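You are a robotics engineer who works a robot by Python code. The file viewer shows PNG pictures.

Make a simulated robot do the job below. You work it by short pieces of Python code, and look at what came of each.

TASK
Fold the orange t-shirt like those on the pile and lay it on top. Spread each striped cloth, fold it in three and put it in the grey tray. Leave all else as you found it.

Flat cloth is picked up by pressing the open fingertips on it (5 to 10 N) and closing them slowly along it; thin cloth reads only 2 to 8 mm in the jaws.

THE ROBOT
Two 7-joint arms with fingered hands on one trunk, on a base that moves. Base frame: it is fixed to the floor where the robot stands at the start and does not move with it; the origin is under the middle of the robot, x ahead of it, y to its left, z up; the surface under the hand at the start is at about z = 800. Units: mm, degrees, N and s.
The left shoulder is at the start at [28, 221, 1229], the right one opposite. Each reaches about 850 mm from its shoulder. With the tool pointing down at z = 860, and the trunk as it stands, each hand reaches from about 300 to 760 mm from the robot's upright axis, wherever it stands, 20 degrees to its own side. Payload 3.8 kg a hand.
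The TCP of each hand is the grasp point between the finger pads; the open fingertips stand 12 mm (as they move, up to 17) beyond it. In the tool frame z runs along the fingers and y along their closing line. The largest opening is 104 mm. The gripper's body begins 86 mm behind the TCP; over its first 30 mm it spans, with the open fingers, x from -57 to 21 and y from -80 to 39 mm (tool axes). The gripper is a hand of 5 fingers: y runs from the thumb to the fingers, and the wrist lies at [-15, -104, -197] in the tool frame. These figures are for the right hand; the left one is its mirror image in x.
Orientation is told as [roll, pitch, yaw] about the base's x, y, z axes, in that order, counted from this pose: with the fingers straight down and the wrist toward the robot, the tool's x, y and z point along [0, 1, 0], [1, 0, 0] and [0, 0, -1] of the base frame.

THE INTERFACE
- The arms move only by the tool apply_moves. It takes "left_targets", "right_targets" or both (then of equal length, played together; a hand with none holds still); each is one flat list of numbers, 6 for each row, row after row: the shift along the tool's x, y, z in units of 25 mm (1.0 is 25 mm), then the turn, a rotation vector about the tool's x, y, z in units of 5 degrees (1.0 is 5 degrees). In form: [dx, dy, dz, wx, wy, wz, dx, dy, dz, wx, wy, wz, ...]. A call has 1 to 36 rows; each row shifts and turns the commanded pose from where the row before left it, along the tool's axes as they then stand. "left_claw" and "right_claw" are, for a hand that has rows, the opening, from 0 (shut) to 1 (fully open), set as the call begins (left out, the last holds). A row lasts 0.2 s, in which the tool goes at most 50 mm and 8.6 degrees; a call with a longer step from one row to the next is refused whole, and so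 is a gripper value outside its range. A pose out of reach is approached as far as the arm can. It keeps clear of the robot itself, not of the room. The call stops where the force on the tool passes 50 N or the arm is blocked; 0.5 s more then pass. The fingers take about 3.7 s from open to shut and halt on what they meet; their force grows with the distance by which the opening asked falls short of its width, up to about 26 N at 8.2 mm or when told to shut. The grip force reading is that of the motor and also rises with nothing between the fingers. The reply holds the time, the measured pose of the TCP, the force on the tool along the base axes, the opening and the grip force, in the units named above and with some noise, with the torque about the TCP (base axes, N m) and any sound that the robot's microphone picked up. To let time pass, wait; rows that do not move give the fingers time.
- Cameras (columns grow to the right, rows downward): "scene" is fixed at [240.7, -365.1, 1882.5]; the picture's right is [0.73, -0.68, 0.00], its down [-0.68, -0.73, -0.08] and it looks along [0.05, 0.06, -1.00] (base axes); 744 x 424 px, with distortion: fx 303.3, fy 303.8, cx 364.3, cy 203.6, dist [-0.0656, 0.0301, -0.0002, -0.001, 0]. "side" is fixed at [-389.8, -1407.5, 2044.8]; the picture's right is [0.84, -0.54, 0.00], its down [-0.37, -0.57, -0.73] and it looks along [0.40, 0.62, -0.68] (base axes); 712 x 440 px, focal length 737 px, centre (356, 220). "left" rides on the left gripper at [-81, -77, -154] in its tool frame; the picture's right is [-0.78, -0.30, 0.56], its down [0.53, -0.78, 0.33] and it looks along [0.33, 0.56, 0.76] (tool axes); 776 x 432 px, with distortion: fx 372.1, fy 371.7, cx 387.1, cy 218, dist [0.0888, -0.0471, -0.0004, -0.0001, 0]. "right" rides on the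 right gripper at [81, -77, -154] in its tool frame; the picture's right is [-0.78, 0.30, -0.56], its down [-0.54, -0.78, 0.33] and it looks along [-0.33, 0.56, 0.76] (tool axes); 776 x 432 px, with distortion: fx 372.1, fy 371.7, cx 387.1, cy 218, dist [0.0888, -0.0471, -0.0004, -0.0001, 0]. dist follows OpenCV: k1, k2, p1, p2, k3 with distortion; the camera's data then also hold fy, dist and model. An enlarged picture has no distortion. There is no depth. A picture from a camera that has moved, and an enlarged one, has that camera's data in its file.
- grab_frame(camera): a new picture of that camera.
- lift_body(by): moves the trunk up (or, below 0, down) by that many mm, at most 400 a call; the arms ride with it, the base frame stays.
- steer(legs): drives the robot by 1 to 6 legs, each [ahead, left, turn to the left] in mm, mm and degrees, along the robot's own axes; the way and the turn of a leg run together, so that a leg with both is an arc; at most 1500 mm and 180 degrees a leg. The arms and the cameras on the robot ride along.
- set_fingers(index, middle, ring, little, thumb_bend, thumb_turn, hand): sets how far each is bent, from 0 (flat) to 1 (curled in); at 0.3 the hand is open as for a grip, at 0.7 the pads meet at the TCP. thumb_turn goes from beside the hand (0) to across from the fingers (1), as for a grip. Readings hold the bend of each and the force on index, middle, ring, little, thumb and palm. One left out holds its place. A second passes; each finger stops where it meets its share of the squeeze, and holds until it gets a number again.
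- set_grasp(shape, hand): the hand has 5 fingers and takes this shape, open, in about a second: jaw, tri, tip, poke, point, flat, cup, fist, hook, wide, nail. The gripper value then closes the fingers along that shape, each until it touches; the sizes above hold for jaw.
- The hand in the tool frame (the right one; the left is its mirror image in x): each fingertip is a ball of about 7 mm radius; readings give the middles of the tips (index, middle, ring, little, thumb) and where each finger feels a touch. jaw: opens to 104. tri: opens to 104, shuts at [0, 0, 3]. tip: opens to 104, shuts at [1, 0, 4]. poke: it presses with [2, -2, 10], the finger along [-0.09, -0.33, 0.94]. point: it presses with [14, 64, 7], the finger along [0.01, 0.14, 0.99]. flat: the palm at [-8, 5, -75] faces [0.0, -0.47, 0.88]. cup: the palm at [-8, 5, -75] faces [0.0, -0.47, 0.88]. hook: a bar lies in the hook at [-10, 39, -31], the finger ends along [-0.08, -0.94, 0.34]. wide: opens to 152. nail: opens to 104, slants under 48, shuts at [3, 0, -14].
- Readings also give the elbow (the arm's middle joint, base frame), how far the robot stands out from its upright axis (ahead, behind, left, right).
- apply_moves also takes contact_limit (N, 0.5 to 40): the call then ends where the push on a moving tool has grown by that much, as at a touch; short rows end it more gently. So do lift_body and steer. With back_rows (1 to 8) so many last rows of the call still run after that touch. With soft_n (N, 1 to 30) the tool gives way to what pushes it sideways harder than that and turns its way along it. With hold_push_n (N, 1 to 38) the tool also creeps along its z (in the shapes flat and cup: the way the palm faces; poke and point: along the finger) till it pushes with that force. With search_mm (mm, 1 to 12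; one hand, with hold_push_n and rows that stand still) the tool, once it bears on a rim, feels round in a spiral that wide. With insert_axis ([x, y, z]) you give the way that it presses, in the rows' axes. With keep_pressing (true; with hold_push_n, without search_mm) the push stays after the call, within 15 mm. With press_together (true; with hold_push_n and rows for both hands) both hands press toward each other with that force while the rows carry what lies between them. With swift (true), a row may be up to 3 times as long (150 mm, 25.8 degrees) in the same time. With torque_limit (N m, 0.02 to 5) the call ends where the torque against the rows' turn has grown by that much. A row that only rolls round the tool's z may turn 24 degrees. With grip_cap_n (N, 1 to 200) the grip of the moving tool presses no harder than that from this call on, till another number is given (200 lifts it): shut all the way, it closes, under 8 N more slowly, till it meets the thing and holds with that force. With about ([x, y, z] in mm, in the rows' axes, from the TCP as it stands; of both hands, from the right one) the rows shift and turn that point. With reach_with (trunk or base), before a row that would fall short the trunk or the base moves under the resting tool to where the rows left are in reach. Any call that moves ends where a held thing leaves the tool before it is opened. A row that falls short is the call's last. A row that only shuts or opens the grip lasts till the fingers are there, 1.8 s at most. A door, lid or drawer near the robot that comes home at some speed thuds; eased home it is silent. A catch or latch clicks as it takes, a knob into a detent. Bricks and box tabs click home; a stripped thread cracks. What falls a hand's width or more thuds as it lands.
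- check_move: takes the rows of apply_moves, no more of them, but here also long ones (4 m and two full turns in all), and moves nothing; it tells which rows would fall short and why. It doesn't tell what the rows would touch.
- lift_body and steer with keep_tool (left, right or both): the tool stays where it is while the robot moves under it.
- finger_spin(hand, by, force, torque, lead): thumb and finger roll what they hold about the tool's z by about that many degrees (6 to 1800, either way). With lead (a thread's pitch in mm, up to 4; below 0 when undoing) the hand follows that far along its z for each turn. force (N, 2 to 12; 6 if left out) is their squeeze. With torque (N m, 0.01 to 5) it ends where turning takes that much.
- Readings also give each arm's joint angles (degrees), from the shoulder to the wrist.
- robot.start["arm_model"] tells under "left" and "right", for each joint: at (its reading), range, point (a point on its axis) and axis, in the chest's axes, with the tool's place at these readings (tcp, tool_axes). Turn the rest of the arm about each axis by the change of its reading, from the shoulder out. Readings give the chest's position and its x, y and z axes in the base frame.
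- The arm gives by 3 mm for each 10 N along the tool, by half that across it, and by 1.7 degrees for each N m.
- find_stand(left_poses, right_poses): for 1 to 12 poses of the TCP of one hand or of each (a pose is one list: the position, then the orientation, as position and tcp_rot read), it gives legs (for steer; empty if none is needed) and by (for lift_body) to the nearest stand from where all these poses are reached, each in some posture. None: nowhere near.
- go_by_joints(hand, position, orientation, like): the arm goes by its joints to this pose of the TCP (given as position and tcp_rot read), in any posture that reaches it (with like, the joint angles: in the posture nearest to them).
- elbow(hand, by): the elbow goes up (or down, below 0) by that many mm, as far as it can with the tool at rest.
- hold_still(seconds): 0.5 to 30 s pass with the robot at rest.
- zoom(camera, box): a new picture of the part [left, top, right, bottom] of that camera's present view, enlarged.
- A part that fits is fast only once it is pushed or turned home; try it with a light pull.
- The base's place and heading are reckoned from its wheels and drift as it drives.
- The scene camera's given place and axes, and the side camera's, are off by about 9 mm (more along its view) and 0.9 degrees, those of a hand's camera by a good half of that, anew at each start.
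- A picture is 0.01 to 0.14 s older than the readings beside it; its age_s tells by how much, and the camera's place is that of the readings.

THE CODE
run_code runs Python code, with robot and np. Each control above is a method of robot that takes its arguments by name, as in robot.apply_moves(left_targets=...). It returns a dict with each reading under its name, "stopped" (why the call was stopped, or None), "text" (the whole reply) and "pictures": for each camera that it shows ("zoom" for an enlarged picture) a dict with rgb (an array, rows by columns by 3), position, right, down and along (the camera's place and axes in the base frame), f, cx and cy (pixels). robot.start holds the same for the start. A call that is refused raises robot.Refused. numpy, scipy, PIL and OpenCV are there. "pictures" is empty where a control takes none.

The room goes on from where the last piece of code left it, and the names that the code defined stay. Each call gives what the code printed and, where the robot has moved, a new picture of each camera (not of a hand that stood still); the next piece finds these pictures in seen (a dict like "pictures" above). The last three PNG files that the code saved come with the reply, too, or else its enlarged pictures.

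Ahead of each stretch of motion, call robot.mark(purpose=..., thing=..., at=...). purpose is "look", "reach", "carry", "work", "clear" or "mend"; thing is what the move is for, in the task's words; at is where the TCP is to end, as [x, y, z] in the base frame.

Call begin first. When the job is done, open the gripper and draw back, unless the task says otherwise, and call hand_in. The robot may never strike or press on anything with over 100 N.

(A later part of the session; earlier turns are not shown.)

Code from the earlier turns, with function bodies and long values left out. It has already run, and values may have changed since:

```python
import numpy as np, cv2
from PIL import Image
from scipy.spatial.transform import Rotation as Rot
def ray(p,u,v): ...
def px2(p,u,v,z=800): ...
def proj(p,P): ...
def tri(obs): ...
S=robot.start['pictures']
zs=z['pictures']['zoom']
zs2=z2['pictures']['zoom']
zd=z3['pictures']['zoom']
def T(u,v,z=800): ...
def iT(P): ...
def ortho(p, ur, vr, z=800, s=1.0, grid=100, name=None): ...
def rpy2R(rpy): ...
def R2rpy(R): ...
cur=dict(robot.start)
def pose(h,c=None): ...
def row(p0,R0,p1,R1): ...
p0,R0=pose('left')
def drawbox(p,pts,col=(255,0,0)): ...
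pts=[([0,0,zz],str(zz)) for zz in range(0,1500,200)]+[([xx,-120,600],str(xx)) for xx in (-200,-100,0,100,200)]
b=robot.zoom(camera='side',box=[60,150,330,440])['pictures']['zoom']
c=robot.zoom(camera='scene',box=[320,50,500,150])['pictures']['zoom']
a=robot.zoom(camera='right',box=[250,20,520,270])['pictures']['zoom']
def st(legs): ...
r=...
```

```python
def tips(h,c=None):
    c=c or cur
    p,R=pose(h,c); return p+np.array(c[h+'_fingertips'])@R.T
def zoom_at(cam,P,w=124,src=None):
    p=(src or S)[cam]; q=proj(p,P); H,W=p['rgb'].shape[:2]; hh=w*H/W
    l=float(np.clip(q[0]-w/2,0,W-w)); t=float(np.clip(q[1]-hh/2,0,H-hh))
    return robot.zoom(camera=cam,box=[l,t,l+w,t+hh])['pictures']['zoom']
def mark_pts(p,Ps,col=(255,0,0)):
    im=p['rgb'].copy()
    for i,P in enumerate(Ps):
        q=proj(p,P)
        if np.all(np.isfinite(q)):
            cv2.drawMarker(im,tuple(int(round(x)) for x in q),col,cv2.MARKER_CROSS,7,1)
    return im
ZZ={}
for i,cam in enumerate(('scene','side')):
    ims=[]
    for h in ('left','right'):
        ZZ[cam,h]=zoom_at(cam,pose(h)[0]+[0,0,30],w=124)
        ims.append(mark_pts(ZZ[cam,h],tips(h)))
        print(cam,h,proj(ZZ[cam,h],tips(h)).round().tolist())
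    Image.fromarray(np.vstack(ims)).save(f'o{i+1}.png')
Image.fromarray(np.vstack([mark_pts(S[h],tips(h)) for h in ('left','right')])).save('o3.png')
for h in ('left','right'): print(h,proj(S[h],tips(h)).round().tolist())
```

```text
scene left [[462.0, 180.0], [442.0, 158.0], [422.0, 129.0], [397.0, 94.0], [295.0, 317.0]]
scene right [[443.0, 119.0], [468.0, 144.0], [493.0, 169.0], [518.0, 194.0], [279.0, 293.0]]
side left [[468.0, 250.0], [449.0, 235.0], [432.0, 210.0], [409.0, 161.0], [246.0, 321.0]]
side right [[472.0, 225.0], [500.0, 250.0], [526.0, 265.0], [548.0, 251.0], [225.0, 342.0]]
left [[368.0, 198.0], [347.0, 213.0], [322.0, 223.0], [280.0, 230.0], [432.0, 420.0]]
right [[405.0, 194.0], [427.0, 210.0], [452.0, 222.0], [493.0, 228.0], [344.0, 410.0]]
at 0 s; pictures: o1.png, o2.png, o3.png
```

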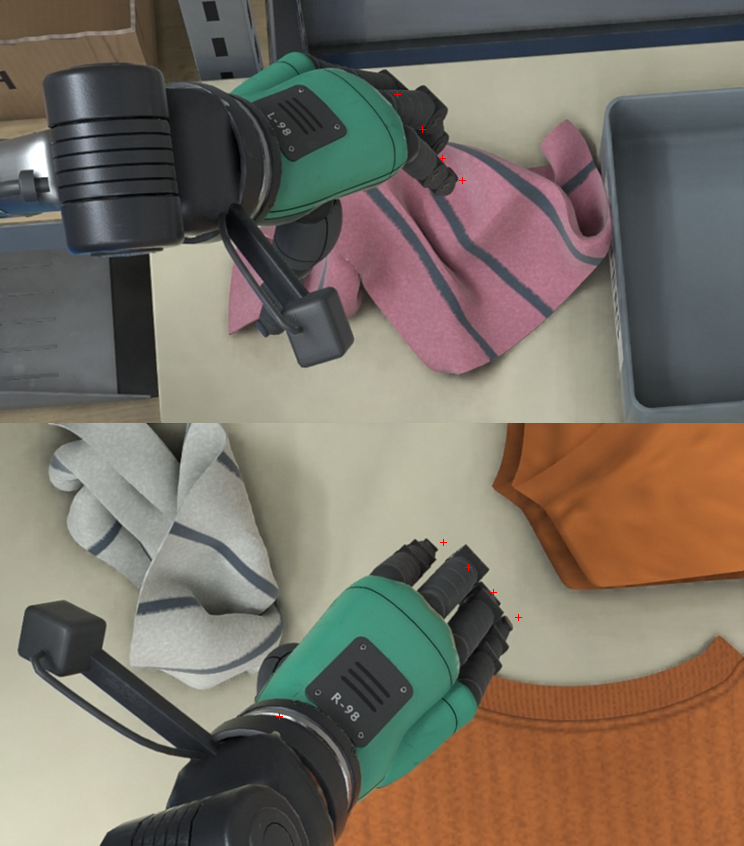

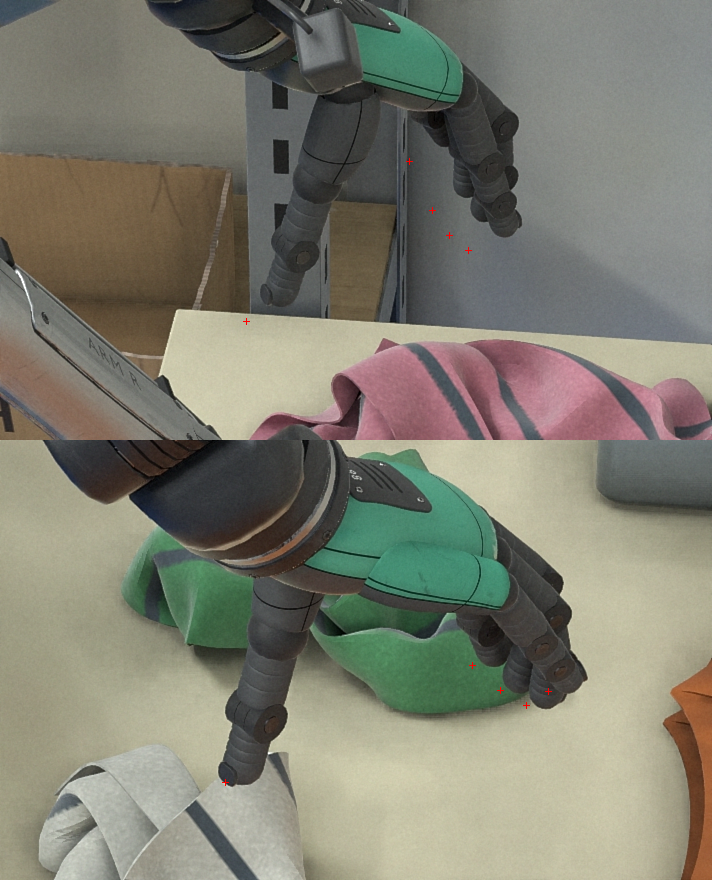

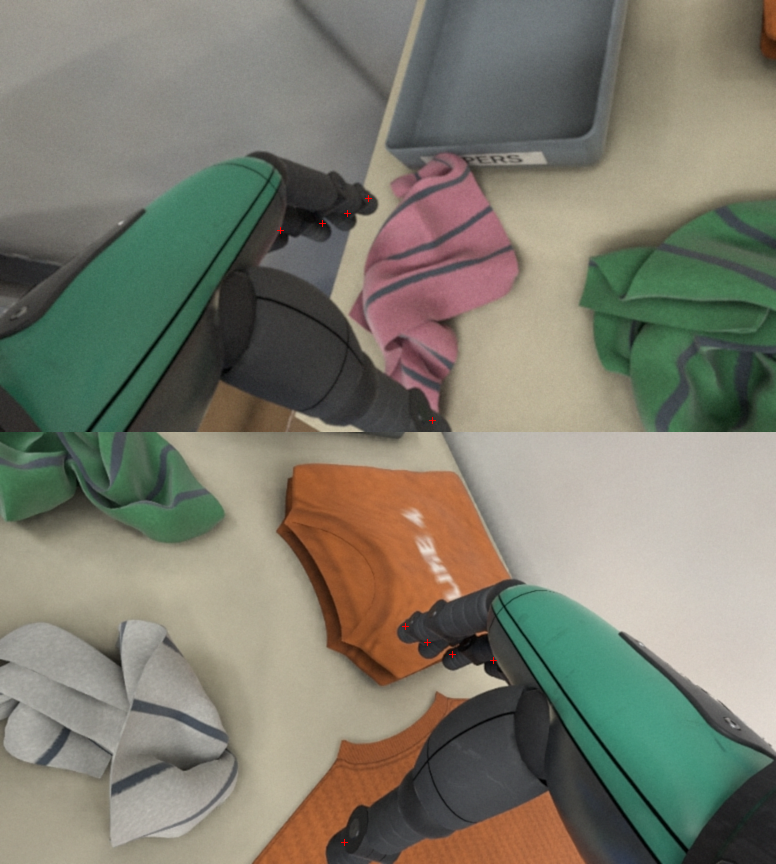

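```python
from scipy.optimize import least_squares
cz=c  # scene zoom of the tray
def corr(p,x,hand=False):
    q=dict(p); A=np.array([p['right'],p['down'],p['along']],float).T
    A2=A@Rot.from_rotvec(np.radians(x[3:6])).as_matrix()
    q['position']=np.array(p['position'],float)+A@x[:3]
    q['right'],q['down'],q['along']=A2.T
    return q
tl,tr=tips('left'),tips('right')
known=[('side',ZZ['side','left'],(280,291),tl[4]),('side',ZZ['side','left'],(504,222),tl[0]),
 ('side',ZZ['side','right'],(243,327),tr[4]),('side',ZZ['side','right'],(490,210),tr[0]),('side',ZZ['side','right'],(546,252),tr[2]),
 ('scene',ZZ['scene','left'],(444,183),tl[0]),('scene',ZZ['scene','left'],(272,322),tl[4]),('scene',ZZ['scene','right'],(424,127),tr[0]),
 ('left',S['left'],(368,204),tl[0]),('left',S['left'],(346,219),tl[1]),('left',S['left'],(321,230),tl[2]),
 ('right',S['right'],(406,199),tr[0]),('right',S['right'],(429,215),tr[1]),('right',S['right'],(453,227),tr[2])]
feat={
 'colfar':(1,[('right',S['right'],(437,260)),('scene',ZZ['scene','right'],(719,212)),('side',zd,(257,396))]),
 'colnear':(1,[('right',S['right'],(341,308)),('side',zd,(34,377))]),
 'pLL':(0,[('right',S['right'],(277,99)),('side',zd,(93,149))]),
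 'pUL':(0,[('right',S['right'],(285,92)),('side',zd,(98,132)),('scene',zs,(327,269))]),
 'pLR':(0,[('right',S['right'],(327,216)),('side',zd,(81,281)),('scene',ZZ['scene','right'],(493,64))]),
 'pUR':(0,[('right',S['right'],(341,209)),('side',zd,(96,264))]),
 'pUshR':(0,[('right',S['right'],(399,247)),('side',zd,(152,319))]),
 'pUshL':(0,[('right',S['right'],(295,35)),('side',zd,(147,70)),('scene',cz,(386,387))]),
 'tBL':(1,[('scene',zs,(529,41)),('side',S['side'],(576,113))]),
 'slF1':(1,[('scene',zs2,(562,128)),('side',S['side'],(614,337))]),
 'slF2':(1,[('scene',zs2,(528,203)),('side',S['side'],(581,387))]),
 'pitF':(1,[('scene',zs2,(501,195)),('side',S['side'],(557,379))]),
 'slN2':(1,[('scene',zs2,(216,229)),('side',S['side'],(288,359))]),
 'pitN':(1,[('scene',zs2,(239,217)),('side',S['side'],(312,355))]),
 'slN1':(1,[('scene',zs2,(166,160)),('side',S['side'],(263,305))]),
 'gcorner':(0,[('left',S['left'],(580,304)),('scene',cz,(190,308))]),
 'wcorner':(0,[('right',S['right'],(111,414)),('scene',ZZ['scene','right'],(132,243))]),
 'trayNL':(0,[('left',S['left'],(387,146)),('scene',cz,(271,68)),('side',S['side'],(416,102))]),
 'trayNR':(0,[('left',S['left'],(596,135)),('scene',cz,(290,281))]),
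}
edges=[('scene',zs,(140,200),'f'),('scene',zs,(152,400),'f'),('scene',zs2,(184,420),'f'),('side',S['side'],(229,438),'f'),('side',ZZ['side','left'],(176,310),'f'),('side',ZZ['side','left'],(176,310),'l'),
 ('left',S['left'],(297,413),'f'),('left',S['left'],(418,2),'l'),('left',S['left'],(333,290),'l'),('scene',zs,(529,41),'l'),('scene',zs,(200,63),'l'),('side',S['side'],(576,113),'l'),
 ('scene',zs,(529,41),'b'),('scene',zs2,(598,420),'b'),('side',S['side'],(576,113),'b'),('side',S['side'],(631,438),'b'),('right',S['right'],(442,2),'b')]
cams=['scene','side','left','right'];names=list(feat)
X0=np.array([tri([(p,*uv) for _,p,uv in feat[n][1]])[0] for n in names])
def rd(p,uv,P):
    o,d=ray(p,*uv); e=(P-o)-((P-o)@d)*d; return e
def res(x):
    C={k:x[6*i:6*i+6] for i,k in enumerate(cams)}; zt,th,uf,ub,vl=x[24:29]; X=x[29:].reshape(-1,3); r=[]
    for k in cams:
        s=(7,7,10,0.6,0.6,0.6) if k in('scene','side') else (4,4,4,0.4,0.4,0.4)
        r+=list(C[k]/s)
    for k,p,uv,P in known: r+=list(rd(corr(p,C[k]),uv,P)/(3.5 if k in('scene','side') else 2.5))
    for n,P in zip(names,X):
        for k,p,uv in feat[n][1]: r+=list(rd(corr(p,C[k]),uv,P)/1.5)
        if feat[n][0]: r.append((P[2]-zt-2)/1.5)
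    u_=np.array([np.cos(np.radians(th)),np.sin(np.radians(th)),0]);v_=np.array([-u_[1],u_[0],0])
    for k,p,uv,e in edges:
        P=px2(corr(p,C[k]),*uv,z=zt); r.append({'f':P@u_-uf,'b':P@u_-ub,'l':P@v_-vl}[e]/2)
    r.append((zt-800)/8)
    return np.array(r)
sol=least_squares(res,np.r_[np.zeros(24),800,-39.2,250,1000,510,X0.ravel()],loss='soft_l1')
x=sol.x;CC={k:x[6*i:6*i+6].copy() for i,k in enumerate(cams)}
print({k:v.round(2).tolist() for k,v in CC.items()},x[24:29].round(1),np.sqrt(np.mean(sol.fun**2)),np.abs(sol.fun).max())
TH=np.radians(x[25]);U=np.array([np.cos(TH),np.sin(TH),0]);V=np.array([-np.sin(TH),np.cos(TH),0]);YAW=x[25]
for n,P in zip(names,x[29:].reshape(-1,3)): print(n,iT(P).round())
```

```text
{'scene': [0.75, 2.93, 13.43, 0.45, 0.49, 0.33], 'side': [11.48, -2.48, -2.64, -0.33, -0.71, -0.38], 'left': [0.12, -3.81, 3.58, 0.2, -0.0, -0.1], 'right': [-1.03, -0.86, -1.98, 0.42, -0.12, -0.37]} [ 803.9  -38.7  258.2 1011.4  499.6] 1.145236072693897 13.837574216457304
colfar [ 711. -154.  806.]
colnear [ 558. -152.  805.]
pLL [587.  91. 805.]
pUL [588.  87. 825.]
pLR [586. -55. 806.]
pUR [595. -55. 823.]
pUshR [ 636. -119.  837.]
pUshL [625. 152. 836.]
tBL [1012.  497.  806.]
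slF1 [1011. -325.  807.]
slF2 [ 929. -458.  807.]
pitF [ 883. -441.  805.]
slN2 [ 341. -457.  806.]
pitN [ 387. -440.  806.]
slN1 [ 258. -322.  807.]
gcorner [461. 281. 694.]
wcorner [ 365. -142.  820.]
trayNL [549. 441. 848.]
trayNR [550. 249. 846.]
at 0 s; pictures: none, as the robot has not moved
```

```python
feat.pop('gcorner');names=list(feat)
X0=np.array([tri([(p,*uv) for _,p,uv in feat[n][1]])[0] for n in names])
sol=least_squares(res,np.r_[np.zeros(24),800,-39.2,250,1000,510,X0.ravel()],loss='soft_l1')
x=sol.x;CC={k:x[6*i:6*i+6].copy() for i,k in enumerate(cams)}
print({k:v.round(2).tolist() for k,v in CC.items()},x[24:29].round(1),np.sqrt(np.mean(sol.fun**2)),np.abs(sol.fun).max())
TH=np.radians(x[25]);U=np.array([np.cos(TH),np.sin(TH),0]);V=np.array([-np.sin(TH),np.cos(TH),0]);YAW=x[25];ZT=x[24]
for n,P in zip(names,x[29:].reshape(-1,3)): print(n,iT(P).round())
def cam(name,box=None):
    if box is None: p=robot.grab_frame(camera=name)['pictures'][name]
    else: p=robot.zoom(camera=name,box=[float(b) for b in box])['pictures']['zoom']
    return corr(p,CC[name])
def view(name,ur,vr,z=None,s=1.5,grid=50,fn=None,n=(2,2)):
    # mosaic of enlarged pictures, rectified on the plane z
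    z=ZT+2 if z is None else z
    base=cam(name); H,W=base['rgb'].shape[:2]
    out=ortho(base,ur,vr,z,s,grid=0)
    us=np.linspace(ur[0],ur[1],n[0]+1);vs=np.linspace(vr[0],vr[1],n[1]+1)
    for i in range(n[0]):
        for j in range(n[1]):
            q=proj(base,np.array([T(a,b,z) for a in us[i:i+2] for b in vs[j:j+2]]))
            if not np.all(np.isfinite(q)): continue
            l,t=np.maximum(q.min(0)-4,0); r_,b_=np.minimum(q.max(0)+4,[W,H])
            if r_-l<10 or b_-t<10: continue
            p=cam(name,[l,t,r_,b_]); im=ortho(p,ur,vr,z,s,grid=0)
            m=ortho(dict(p,rgb=np.full_like(p['rgb'],255)),ur,vr,z,s,grid=0)[...,0]==255
            m=cv2.erode(m.astype(np.uint8),np.ones((5,5),np.uint8))>0
            out[m]=im[m]
    raw=out.copy()
    if grid: out=addgrid(out,ur,vr,s,grid)
    if fn: Image.fromarray(out).save(fn)
    return raw
def addgrid(im,ur,vr,s,grid):
    ov=im.copy()
    ul=range(int(np.ceil(ur[0]/grid))*grid,int(ur[1])+1,grid);vl=range(int(np.ceil(vr[0]/grid))*grid,int(vr[1])+1,grid)
    for u in ul: y=int(round((ur[1]-u)*s)); cv2.line(ov,(0,y),(im.shape[1],y),(0,255,255),1)
    for v in vl: x=int(round((vr[1]-v)*s)); cv2.line(ov,(x,0),(x,im.shape[0]),(0,255,255),1)
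    im=cv2.addWeighted(im,0.75,ov,0.25,0)
    for u in ul: cv2.putText(im,str(u),(2,int(round((ur[1]-u)*s))-2),0,0.4,(0,0,255),1)
    for v in vl: cv2.putText(im,str(v),(int(round((vr[1]-v)*s))+2,12),0,0.4,(0,0,255),1)
    return im
_=view('scene',(220,1050),(-950,-100),s=1.1,fn='o1.png')
_=view('scene',(500,1020),(-170,520),z=838,s=1.5,fn='o2.png')
```

```text
{'scene': [-0.55, 2.4, 13.79, 0.43, 0.58, 0.39], 'side': [10.98, -3.49, -3.63, -0.37, -0.69, -0.36], 'left': [-0.18, -3.52, 2.24, 0.15, 0.08, -0.0], 'right': [-1.07, -0.9, -1.63, 0.41, -0.08, -0.35]} [ 803.7  -38.7  258.2 1012.3  499.4] 0.470481075315001 1.838979018772136
colfar [ 711. -153.  806.]
colnear [ 558. -152.  805.]
pLL [588.  91. 805.]
pUL [589.  87. 825.]
pLR [586. -55. 805.]
pUR [595. -55. 823.]
pUshR [ 636. -119.  837.]
pUshL [625. 152. 836.]
tBL [1013.  497.  806.]
slF1 [1012. -325.  807.]
slF2 [ 930. -458.  806.]
pitF [ 883. -441.  805.]
slN2 [ 341. -457.  806.]
pitN [ 387. -439.  805.]
slN1 [ 259. -322.  807.]
wcorner [ 366. -142.  821.]
trayNL [550. 442. 847.]
trayNR [550. 249. 845.]
at 0 s; pictures: o1.png, o2.png
```

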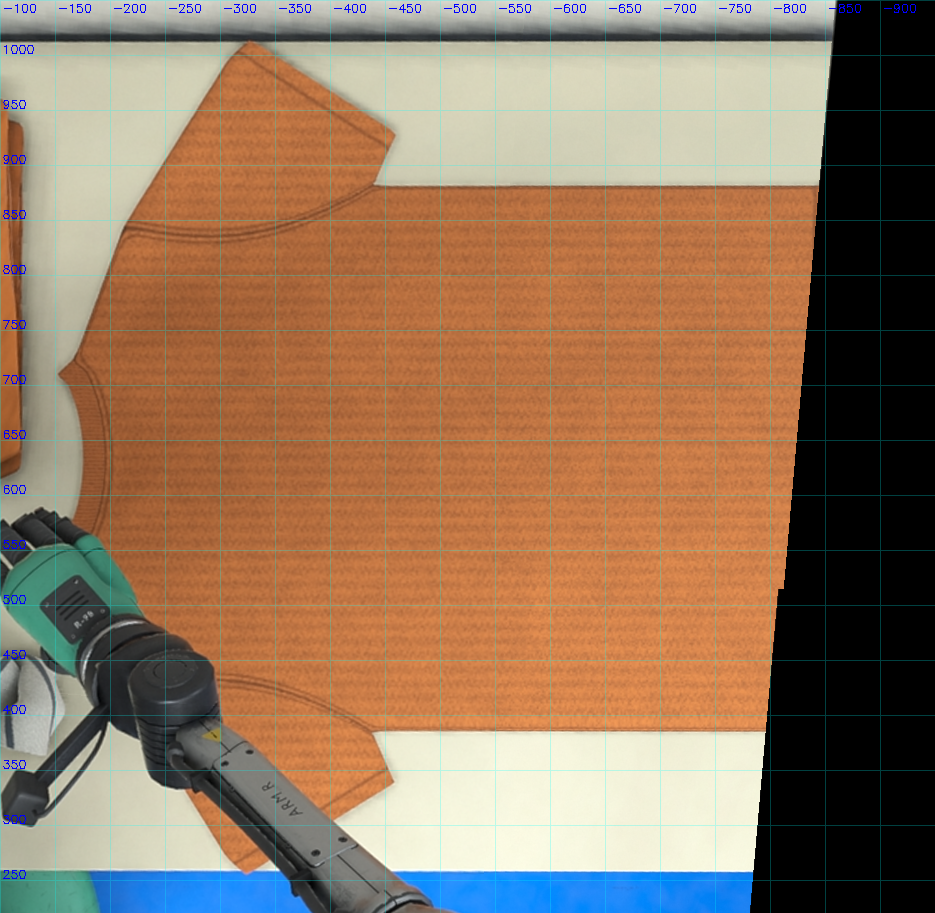

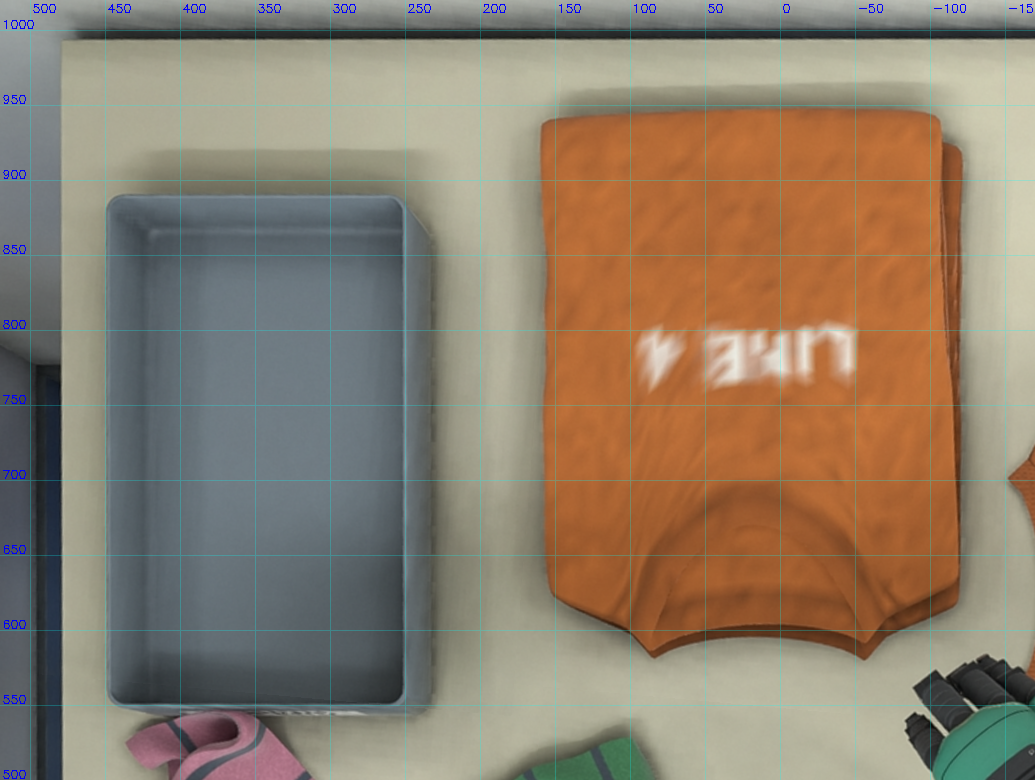

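```python
from scipy.interpolate import PchipInterpolator
def upd(r):
    for k,v in r.items():
        if k!='pictures': cur[k]=v
    return r
def P6(h):
    p,R=pose(h); e=R2rpy(Rot.from_euler('z',-YAW,degrees=True).as_matrix()@R); return np.r_[iT(p),e]
def from6(w): return T(*w[:3]),rpy2R([w[3],w[4],w[5]+YAW])
def base():
    x,y,hd=cur['robot x, y, heading']; q=iT([x,y,0]); return np.array([q[0],q[1],hd-YAW])
def leg_to(u,v,hd):
    b=base(); d=np.array([u-b[0],v-b[1]]); t=hd-b[2]; a=np.radians(b[2]+t/2)
    k=1 if abs(t)<1e-6 else np.radians(t/2)/np.sin(np.radians(t/2))
    return [float(k*(d[0]*np.cos(a)+d[1]*np.sin(a))),float(k*(-d[0]*np.sin(a)+d[1]*np.cos(a))),float(t)]
def rep(r=None):
    if r is not None: print('stopped:',r['stopped'],'| t',r.get('time_s'),[ (k,v) for k,v in r.items() if 'sound' in k or 'short' in k or 'heard' in k])
    for h in ('left','right'):
        print(h,P6(h).round(1).tolist(),'F',cur[h+'_contact_force'],'w',cur[h+'_grip_width'],'g',cur[h+'_grip_force'],'ff',cur[h+'_finger forces'],'q',np.round(cur[h+'_joint angles']).astype(int).tolist(),'el',iT(cur[h+'_elbow']).round().tolist())
    print('base',base().round(1).tolist(),'chest',iT(cur['chest position']).round().tolist(),'tilt',round(float(np.degrees(np.arccos(cur['chest axes'][2][2]))),1))
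def mark(purpose,thing,w): robot.mark(purpose=purpose,thing=thing,at=[float(a) for a in T(*w[:3])])
mark('reach','orange t-shirt',(318,-390,830))
l=leg_to(-140,-620,0);print(l)
r=upd(robot.steer(legs=[l]));print(r['text']);rep(r)
```

```text
[-345.77048427145917, -547.2464899672393, -39.044474128671986]
time_s: 5.2
left_position: [-105.4, -703.6, 972.9]
left_tcp_rot: [0.0, 0.2, -38.3]
left_contact_force: [0.0, 0.1, 0.0]
left_wrist_torque: [-0.02, 0.0, 0.0]
left_grip_width: 103.6
left_grip_force: 0.0
left_shape: jaw
left_bend: [0.3, 0.3, 0.3, 0.3, 0.3, 0.97]
left_finger forces: [0.0, 0.1, 0.1, 0.1, 0.0, 0.0]
left_fingertips: [[-6.1, 57.9, 2.9], [11.0, 59.0, 4.4], [28.1, 60.7, 0.2], [42.8, 57.3, -19.9], [0.2, -59.6, 2.4]]
left_joint angles: [40.1, 6.0, -43.4, 104.6, 3.8, -100.4, 44.7]
left_elbow: [-169.9, -342.1, 1006.0]
right_position: [-517.4, -883.1, 1002.8]
right_tcp_rot: [-0.2, 0.0, -38.7]
right_contact_force: [-0.1, 0.1, -0.1]
right_wrist_torque: [-0.01, -0.02, 0.01]
right_grip_width: 103.6
right_grip_force: 0.0
right_shape: jaw
right_bend: [0.3, 0.3, 0.3, 0.3, 0.3, 0.97]
right_finger forces: [0.0, 0.1, 0.0, 0.0, 0.0, 0.0]
right_fingertips: [[6.6, 58.3, 3.9], [-10.9, 59.0, 4.1], [-27.8, 58.9, -0.1], [-43.1, 57.3, -18.9], [-0.1, -58.2, 2.2]]
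right_joint angles: [21.8, 146.6, -56.7, 142.9, 46.1, -1.2, 71.0]
right_elbow: [-760.0, -680.9, 1452.9]
trunk travel left (down, up): [-302.0, 154.0]
robot x, y, heading: [-485.1, -383.5, -39.0]
stands out: [570.0, 380.0, 360.0, 470.0]
chest position: [-493.7, -377.7, 1231.3]
chest axes: [[0.7769, -0.6262, -0.0646], [0.6275, 0.7786, -0.0007], [0.0507, -0.04, 0.9979]]
stopped: None | t 5.2 []
left [358.1, -614.7, 972.9, -0.0, 0.2, 0.4] F [0.0, 0.1, 0.0] w 103.6 g 0.0 ff [0.0, 0.1, 0.1, 0.1, 0.0, 0.0] q [40, 6, -43, 105, 4, -100, 45] el [82.0, -373.0, 1006.0]
right [149.1, -1012.6, 1002.8, -0.2, 0.0, 0.0] F [-0.1, 0.1, -0.1] w 103.6 g 0.0 ff [0.0, 0.1, 0.0, 0.0, 0.0, 0.0] q [22, 147, -57, 143, 46, -1, 71] el [-167.0, -1007.0, 1453.0]
base [-138.3, -602.7, -0.3] chest [-149.0, -604.0, 1231.0] tilt 3.7
at 5 s; pictures: scene, right, left, side
```

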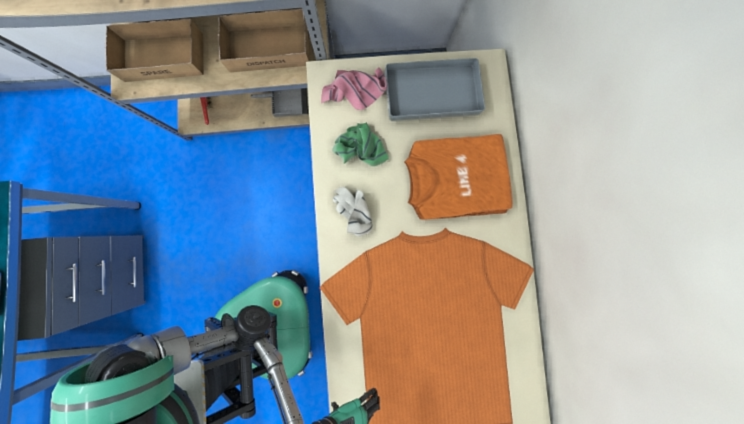

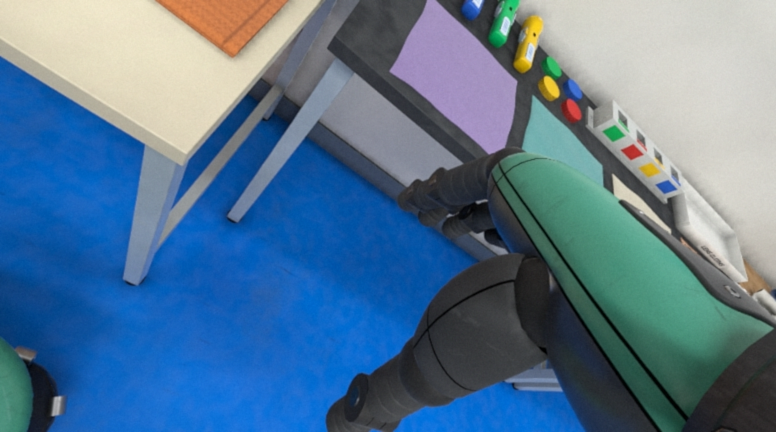

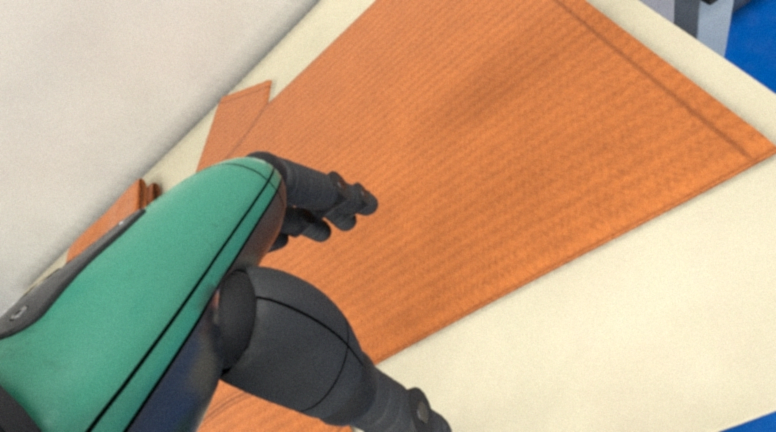

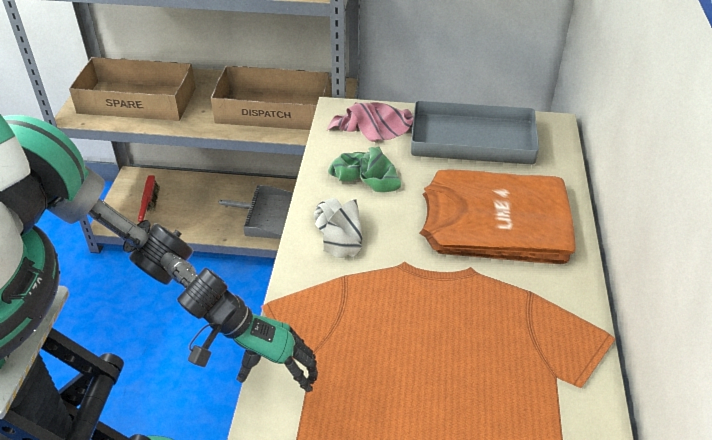

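```python
pl,pr=cam('left'),cam('right');ps=cam('scene');pd=cam('side')
for n,uv in dict(hemcorner=(232,57),tabcorner=(184,157),tabfront=(2,40),tabend=(322,2),shirtside=(156,1),hem=(288,1)).items(): print('R',n,iT(px2(pr,*uv,z=ZT+1)).round())
print('leg foot',iT(px2(pr,131,286,z=0)).round(),'other table leg',iT(px2(pr,233,221,z=0)).round(),'wheel',iT(px2(pr,60,405,z=80)).round())
for n,uv in dict(hemcorner=(775,151),hem=(585,1),side=(378,362),side2=(550,270),pitF=(268,102),slF2=(271,80),slF1=(221,97),tabend=(700,44),tabfront=(735,428)).items(): print('L',n,iT(px2(pl,*uv,z=ZT+1)).round())
_=ortho(ps,(-600,400),(-1000,0),z=180,s=0.9,grid=100,name='o1.png')
a=ortho(pl,(200,1050),(-1000,-300),z=ZT+1,s=0.9,grid=50);b=ortho(pr,(200,1050),(-1200,-700),z=ZT+1,s=0.9,grid=50)
Image.fromarray(np.hstack([a,b])).save('o2.png')
zz=corr(zoom_at('side',pose('left')[0]+[0,0,30],w=124),CC['side']);Image.fromarray(mark_pts(zz,tips('left'))).save('o3.png');print(proj(zz,tips('left')).round().tolist())
```

```text
R hemcorner [ 388. -842.  805.]
R tabcorner [ 254. -872.  805.]
R tabfront [ 257. -723.  805.]
R tabend [ 571. -873.  805.]
R shirtside [ 386. -762.  805.]
R hem [ 524. -843.  805.]
leg foot [ 286. -847.    0.] other table leg [ 574. -955.    0.] wheel [  19. -887.   80.]
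L hemcorner [ 387. -833.  805.]
L hem [ 601. -832.  805.]
L side [ 382. -493.  805.]
L side2 [ 385. -675.  805.]
L pitF [ 870. -420.  805.]
L slF2 [ 916. -437.  805.]
L slF1 [1004. -304.  805.]
L tabend [ 488. -857.  805.]
L tabfront [ 257. -714.  805.]
[[561.0, 295.0], [574.0, 251.0], [587.0, 197.0], [581.0, 117.0], [183.0, 241.0]]
at 5 s; pictures: o1.png, o2.png, o3.png
```

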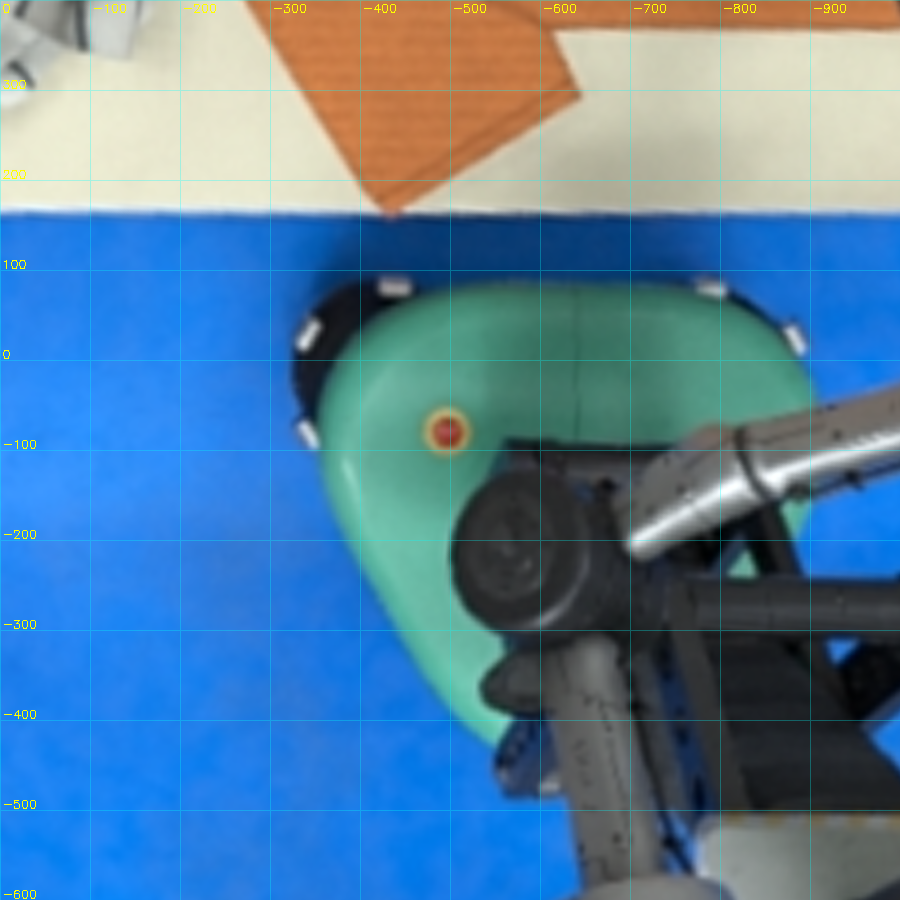

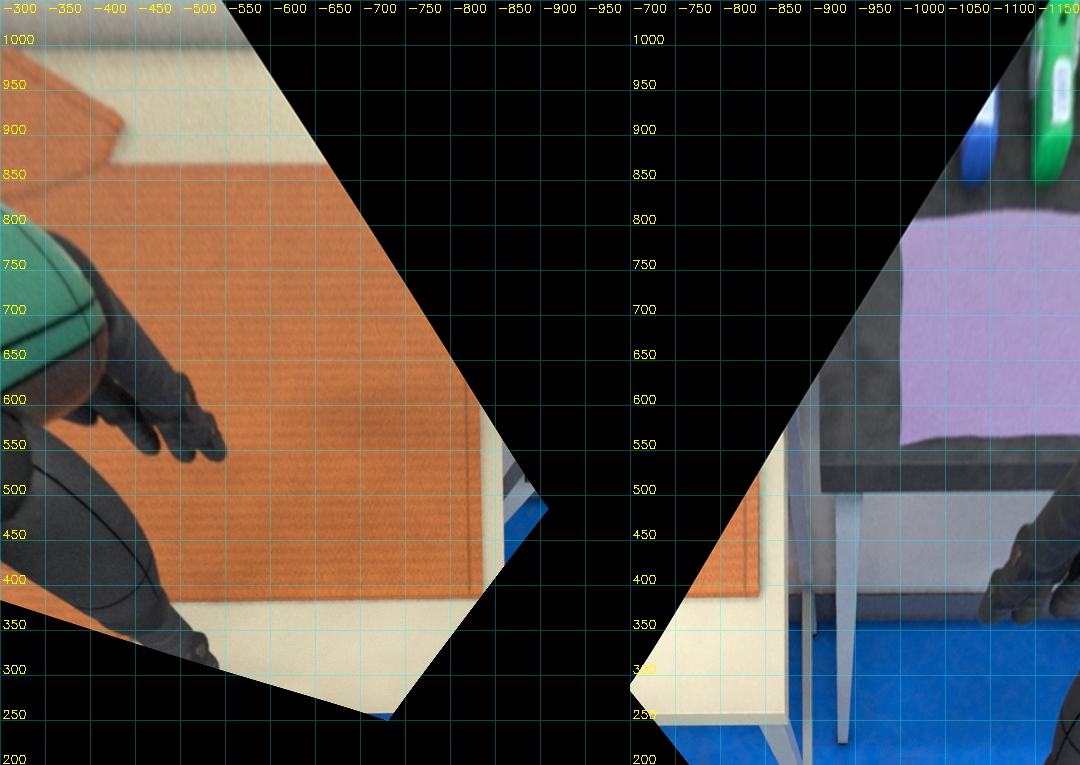

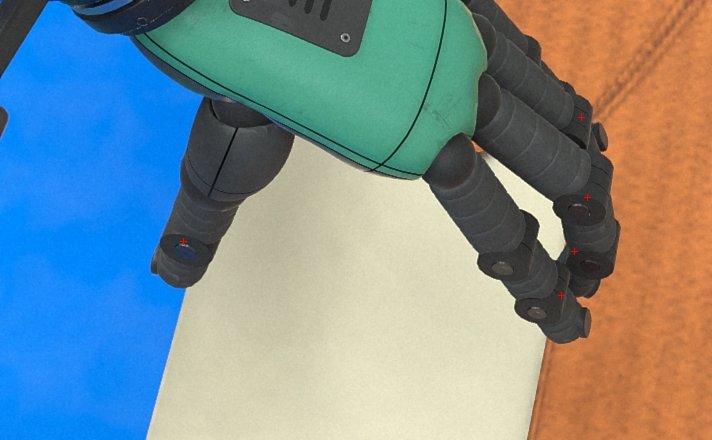

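```python
AM=robot.start['arm_model']
def fk(h,q):
    m=AM[h];R=np.eye(3);t=np.zeros(3);el=None
    for i in range(7):
        a=np.array(m['axis'][i]);a=a/np.linalg.norm(a);p=np.array(m['point'][i])
        if i==3: el=R@p+t
        if i==5: wr=R@p+t
        Ri=Rot.from_rotvec(a*np.radians(q[i]-m['at'][i])).as_matrix()
        t=t+R@(p-Ri@p);R=R@Ri
    return R@np.array(m['tcp'])+t,R@np.array(m['tool_axes']).T,el,wr
def chest(b=None,dz=0):
    Cp=np.array(cur['chest position'],float);CR=np.array(cur['chest axes'],float).T
    if b is not None:
        b0=base();Rz=Rot.from_euler('z',b[2]-b0[2],degrees=True).as_matrix()
        Cp=T(b[0],b[1],0)+Rz@(Cp-T(b0[0],b0[1],0));CR=Rz@CR
    return Cp+[0,0,dz],CR
QN=np.array([20,30,-20,90,0,-50,0.])
def ik(h,w,q0=None,b=None,dz=0,wn=0.02):
    p,R=from6(w);Cp,CR=chest(b,dz);p=CR.T@(p-Cp);R=CR.T@R
    rg=np.array(AM[h]['range']);q0=QN if q0 is None else np.array(q0,float)
    def f(q):
        a,B,_,_=fk(h,q);mid=rg.mean(1);hf=(rg[:,1]-rg[:,0])/2
        return np.r_[a-p,3*np.degrees(Rot.from_matrix(B.T@R).as_rotvec()),wn*(q-q0)*[1,1,1,0,.3,.3,.3],1.5*((q-mid)/hf)**6]
    s=least_squares(f,np.clip(q0,rg[:,0]+1,rg[:,1]-1),bounds=(rg[:,0],rg[:,1]))
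    return s.x,float(np.linalg.norm(s.fun[:6])),iT(Cp+CR@fk(h,s.x)[2])
def ikp(h,w,**k):
    q,e,el=ik(h,w,**k);print(h,list(w),'err',round(e,1),'q',q.round().astype(int).tolist(),'el',el.round().tolist());return q
def full(w,prev):
    w=list(w); return np.array(w+list(prev[len(w):]),float)
def plan(way,step=40,ang=7.5,ease=(1,1),start=None,nmin=2):
    # way: {hand:[waypoints]}, same count; smooth path, eased in and out
    W={}
    for h,l in way.items():
        a=[P6(h) if start is None or h not in start else np.array(start[h],float)]
        for w in l: a.append(full(w,a[-1]))
        a=np.array(a)
        a[0,5]+=360*np.round((a[1,5]-a[0,5])/360)
        W[h]=a
    def seg(a):
        R=Rot.from_euler('xyz',a[:,3:],degrees=True)
        return np.maximum(np.linalg.norm(np.diff(a[:,:3],axis=0),axis=1)/step,np.degrees((R[:-1].inv()*R[1:]).magnitude())/ang)
    d=np.max([seg(a) for a in W.values()],0)+1e-3;s=np.r_[0,np.cumsum(d)]
    F={h:PchipInterpolator(s,a) for h,a in W.items()}
    sd=np.linspace(0,s[-1],400);L=np.r_[0,np.cumsum(np.max([seg(F[h](sd)) for h in W],0)+1e-9)]
    n=nmin
    while True:
        v=np.ones(n)
        for i,f in enumerate((0.35,0.7)):
            if ease[0] and i<n: v[i]=min(v[i],f)
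            if ease[1] and i<n: v[n-1-i]=min(v[n-1-i],f)
        if v.sum()>=L[-1]: break
        n+=1
    si=np.interp(np.r_[0,np.cumsum(v)]/v.sum()*L[-1],L,sd)
    return {h:F[h](si) for h in W}
def rows_of(path):
    out=[]
    for a,b in zip(path[:-1],path[1:]): out+=row(*from6(a),*from6(b))
    return [float(x) for x in out]
def chk(way,**k):
    pp=plan(way,**k);n=len(next(iter(pp.values())))-1
    if n>36: pp={h:a[np.linspace(0,n,37).round().astype(int)] for h,a in pp.items()}
    r=robot.check_move(**{h+'_targets':rows_of(a) for h,a in pp.items()})
    t=[l for l in r['text'].split('\n') if 'fingertips at' not in l]
    print('rows',n,t);return 'every row is in reach' in r['text']
CMD={}
def go(way,claw=None,step=40,ang=7.5,ease=(1,1),start=None,tail=0,check=True,nmin=2,quiet=False,**kw):
    if check and not chk(way,step=step,ang=ang,ease=ease,start=start,nmin=nmin): print('NOT MOVED');return None
    pp=plan(way,step,ang,ease,start,nmin);R={h:rows_of(a)+[0.]*6*tail for h,a in pp.items()};n=len(next(iter(R.values())))//6
    k=int(np.ceil(n/36));m=int(np.ceil(n/k))
    for i in range(0,n,m):
        a={h+'_targets':R[h][6*i:6*(i+m)] for h in R}
        if claw and i==0: a.update({h+'_claw':float(c) for h,c in claw.items()})
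        r=upd(robot.apply_moves(**a,**kw))
        if r['stopped']: break
    for h in pp: CMD[h]=pp[h][-1]
    if not quiet: rep(r)
    return r
for h in('left','right'):
    a,B,el,wr=fk(h,cur[h+'_joint angles']);Cp,CR=chest();print(iT(Cp+CR@a).round(),P6(h)[:3].round(),iT(Cp+CR@el).round())
qR=ikp('right',(414,-818,880,0,0,0))
ikp('right',(414,-818,812,0,0,0));ikp('right',(230,-818,850,0,-20,0));ikp('right',(400,-818,830,0,10,0))
ikp('left',(321,-360,812,0,0,0));ikp('left',(170,-360,900,0,-20,0));ikp('left',(170,-360,900,0,0,0));ikp('left',(320,-360,970,0,0,0));ikp('left',(500,-360,830,0,10,0))
```

```text
[ 358. -615.  973.] [ 358. -615.  973.] [  83. -373. 1006.]
[  149. -1013.  1003.] [  149. -1013.  1003.] [ -166. -1006.  1453.]
right [414, -818, 880, 0, 0, 0] err 0.0 q [25, 26, -20, 100, 19, -75, 23] el [12.0, -946.0, 991.0]
right [414, -818, 812, 0, 0, 0] err 0.0 q [21, 25, -22, 92, 16, -65, 23] el [-2.0, -937.0, 980.0]
right [230, -818, 850, 0, -20, 0] err 0.0 q [-29, 45, -13, 136, -18, -48, 57] el [-200.0, -1025.0, 1035.0]
right [400, -818, 830, 0, 10, 0] err 0.0 q [27, 24, -22, 91, 21, -78, 21] el [22.0, -934.0, 990.0]
left [321, -360, 812, 0, 0, 0] err 0.0 q [2, 37, -16, 113, 18, -65, 29] el [-85.0, -214.0, 989.0]
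left [170, -360, 900, 0, -20, 0] err 30.6 q [-57, 41, 9, 144, -19, -29, 58] el [-281.0, -186.0, 1096.0]
left [170, -360, 900, 0, 0, 0] err 23.6 q [-21, 6, 11, 144, 15, -88, -2] el [-201.0, -347.0, 952.0]
left [320, -360, 970, 0, 0, 0] err 0.0 q [15, 42, -11, 127, 31, -89, 31] el [-35.0, -190.0, 1020.0]
left [500, -360, 830, 0, 10, 0] err 0.0 q [46, 16, -21, 57, 22, -69, 9] el [104.0, -312.0, 1039.0]
at 5 s; pictures: none, as the robot has not moved
```

```python
def goj(h,w,like):
    p,R=from6(w)
    r=upd(robot.go_by_joints(hand=h,position=[float(a) for a in p],orientation=[float(a) for a in R2rpy(R)],like=[float(a) for a in like]));return r
mark('reach','orange t-shirt',(410,-820,900))
r=goj('right',(410,-820,900,0,0,0),qR);rep(r)
mark('reach','orange t-shirt',(321,-360,855))
r=go({'left':[(335,-450,930,0,0,0),(321,-360,855,0,0,0)],'right':[(411,-819,880,0,0,0),(412,-818,855,0,0,0)]},claw={'left':0.45,'right':0.45})
print(cur['left_fingertips'],cur['right_fingertips'])
```

```text
stopped: None | t 9.4 []
left [357.5, -615.5, 973.0, 0.1, 0.1, 0.4] F [0.0, 0.0, -0.2] w 103.6 g 0.0 ff [0.0, 0.0, 0.1, 0.0, 0.0, 0.0] q [40, 6, -43, 105, 4, -100, 45] el [81.0, -373.0, 1007.0]
right [410.2, -820.0, 899.2, -0.3, 0.0, 0.0] F [0.3, -0.1, 0.0] w 103.6 g 0.1 ff [0.0, 0.1, 0.0, 0.0, 0.1, 0.0] q [26, 27, -19, 102, 19, -79, 23] el [15.0, -948.0, 994.0]
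base [-138.4, -602.9, -0.3] chest [-150.0, -605.0, 1232.0] tilt 3.6
rows 10 ['every row is in reach']
stopped: None | t 11.8 []
left [321.0, -359.6, 854.4, -0.2, 0.2, 0.2] F [0.0, -0.1, -0.1] w 46.9 g 0.1 ff [0.0, 0.0, 0.0, 0.0, 0.1, 0.1] q [6, 44, -18, 118, 23, -69, 34] el [-70.0, -189.0, 1013.0]
right [411.9, -818.0, 856.0, 0.1, 0.0, 0.0] F [0.0, 0.0, 0.2] w 45.5 g 0.1 ff [0.1, 0.1, 0.0, 0.1, 0.1, 0.2] q [23, 26, -20, 98, 17, -72, 23] el [4.0, -943.0, 985.0]
base [-138.5, -602.8, -0.3] chest [-149.0, -604.0, 1231.0] tilt 3.7
[[-5.9, 29.8, 4.1], [11.1, 31.0, 4.4], [26.9, 31.1, 0.4], [43.0, 32.8, -11.8], [0.8, -30.9, 3.3]] [[5.9, 30.4, 4.3], [-11.0, 30.5, 3.7], [-26.6, 30.6, -0.4], [-42.7, 32.5, -11.9], [-0.2, -31.5, 3.8]]
at 12 s; pictures: scene, right, left, side
```

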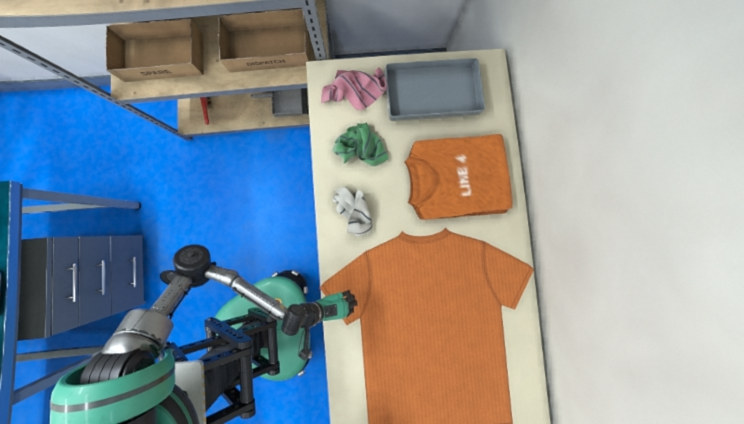

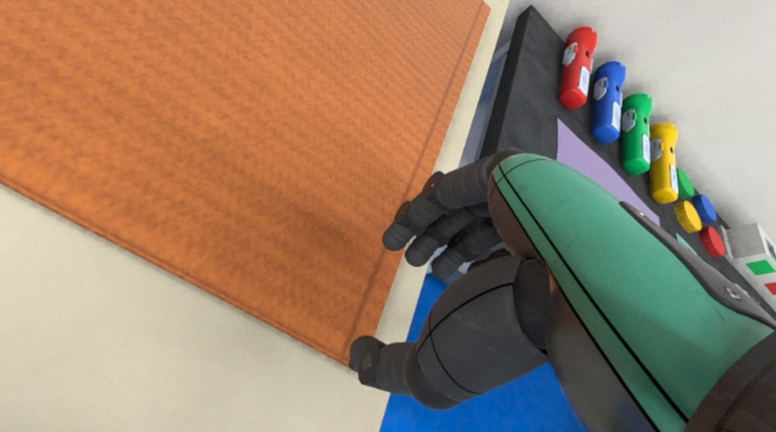

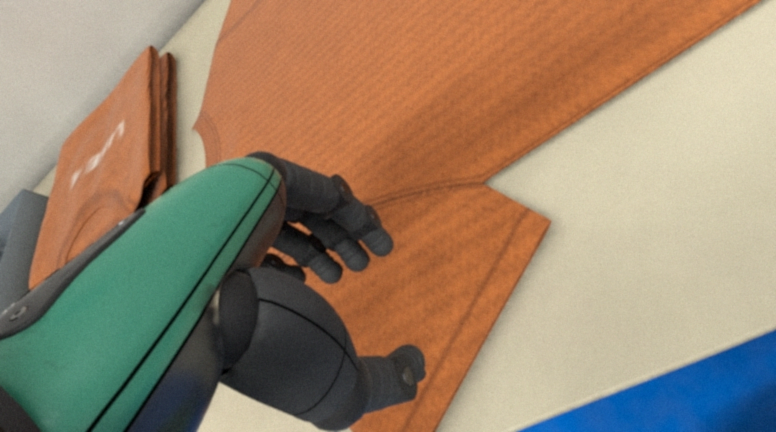

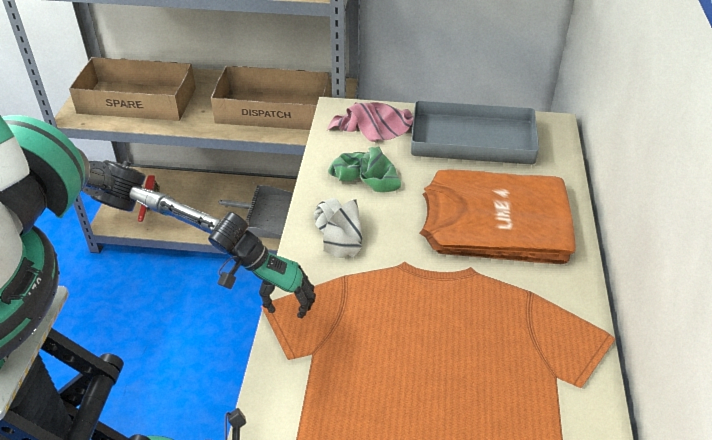

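```python
def hview(h,z=None,r_=130,s=2.2,c=None,marks=True):
    z=ZT+1 if z is None else z
    w=P6(h) if c is None else c; ur=(w[0]-r_,w[0]+r_);vr=(w[1]-r_,w[1]+r_)
    im=ortho(cam(h),ur,vr,z,s,grid=0);im=addgrid(im,ur,vr,s,20 if r_<140 else 50)
    if marks:
        for i,t in enumerate(tips(h)):
            q=iT(t);cv2.circle(im,(int((vr[1]-q[1])*s),int((ur[1]-q[0])*s)),int(7*s),(255,0,255) if i==4 else (0,255,0),1)
    return im
def hviews(fn='o1.png',**k):
    a,b=hview('left',**k),hview('right',**k);n=min(len(a),len(b));Image.fromarray(np.hstack([a[:n],b[:n]])).save(fn)
hviews()
pl=cam('left');pr=cam('right')
for zz in (800,805):
    print(zz,[iT(px2(pl,*uv,z=zz))[:2].round().tolist() for uv in [(550,222),(486,182),(194,128)]],iT(px2(pr,490,9,z=zz)).round())
```

```text
800 [[335.0, -442.0], [379.0, -424.0], [702.0, -135.0]] [ 858. -854.  800.]
805 [[333.0, -442.0], [376.0, -425.0], [691.0, -142.0]] [ 845. -851.  805.]
at 12 s; pictures: o1.png
```

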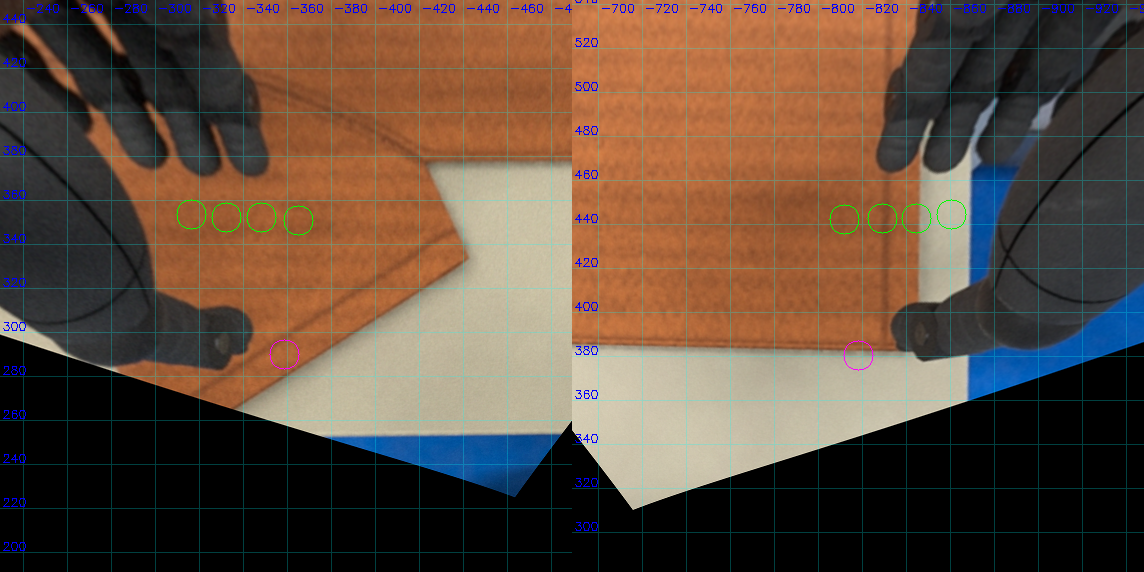

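```python
def still(hs,n,claw=None,**kw):
    a={h+'_targets':[0.]*6*n for h in hs}
    if claw: a.update({h+'_claw':float(c) for h,c in claw.items()})
    return upd(robot.apply_moves(**a,**kw))
mark('reach','orange t-shirt',(321,-360,812))
r=go({'left':[(321,-362,822,0,0,0)],'right':[(419,-821,822,0,0,0)]},step=25)
r=still(('left','right'),5,hold_push_n=7);rep(r);print(r['text'][:300])
```

```text
rows 3 ['every row is in reach']
stopped: None | t 12.9 []
left [320.8, -362.2, 822.3, 0.4, -0.3, -0.4] F [0.1, 0.0, -0.1] w 46.9 g 0.1 ff [0.0, 0.1, 0.0, 0.0, 0.1, 0.0] q [5, 42, -20, 114, 20, -65, 34] el [-76.0, -196.0, 1005.0]
right [419.3, -820.3, 821.5, 0.1, 0.0, 0.0] F [0.3, 0.0, 0.1] w 45.5 g 0.1 ff [0.0, 0.0, 0.0, 0.0, 0.1, 0.0] q [23, 24, -21, 92, 16, -66, 22] el [3.0, -937.0, 982.0]
base [-138.5, -602.8, -0.3] chest [-149.0, -604.0, 1231.0] tilt 3.7
stopped: None | t 14.3 []
left [320.4, -362.3, 808.2, 0.4, -0.3, -0.4] F [0.1, -0.2, 0.8] w 46.9 g 0.1 ff [0.0, 0.1, 0.0, 0.0, 0.0, 0.1] q [4, 41, -21, 112, 18, -63, 34] el [-79.0, -199.0, 1002.0]
right [418.7, -820.7, 807.9, 0.1, -0.1, 0.0] F [-0.1, 0.0, 1.7] w 45.5 g 0.0 ff [0.0, 0.1, 0.0, 0.1, 0.0, 0.1] q [22, 24, -22, 90, 16, -64, 22] el [1.0, -936.0, 980.0]
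base [-138.5, -602.8, -0.3] chest [-150.0, -604.0, 1231.0] tilt 3.6
time_s: 14.3
left_position: [23.2, -483.1, 808.2]
left_tcp_rot: [0.4, -0.3, -39.1]
left_contact_force: [0.1, -0.2, 0.8]
left_mean force: [0.16, -0.11, -0.09]
left_wrist_torque: [0.01, 0.01, 0.01]
left_grip_width: 46.9
left_grip_force: 0.1
left_shape: jaw
left_bend: [0.52, 0.52, 0.52, 0.52, 0.51, 1.0
at 14 s; pictures: scene, right, left, side
```

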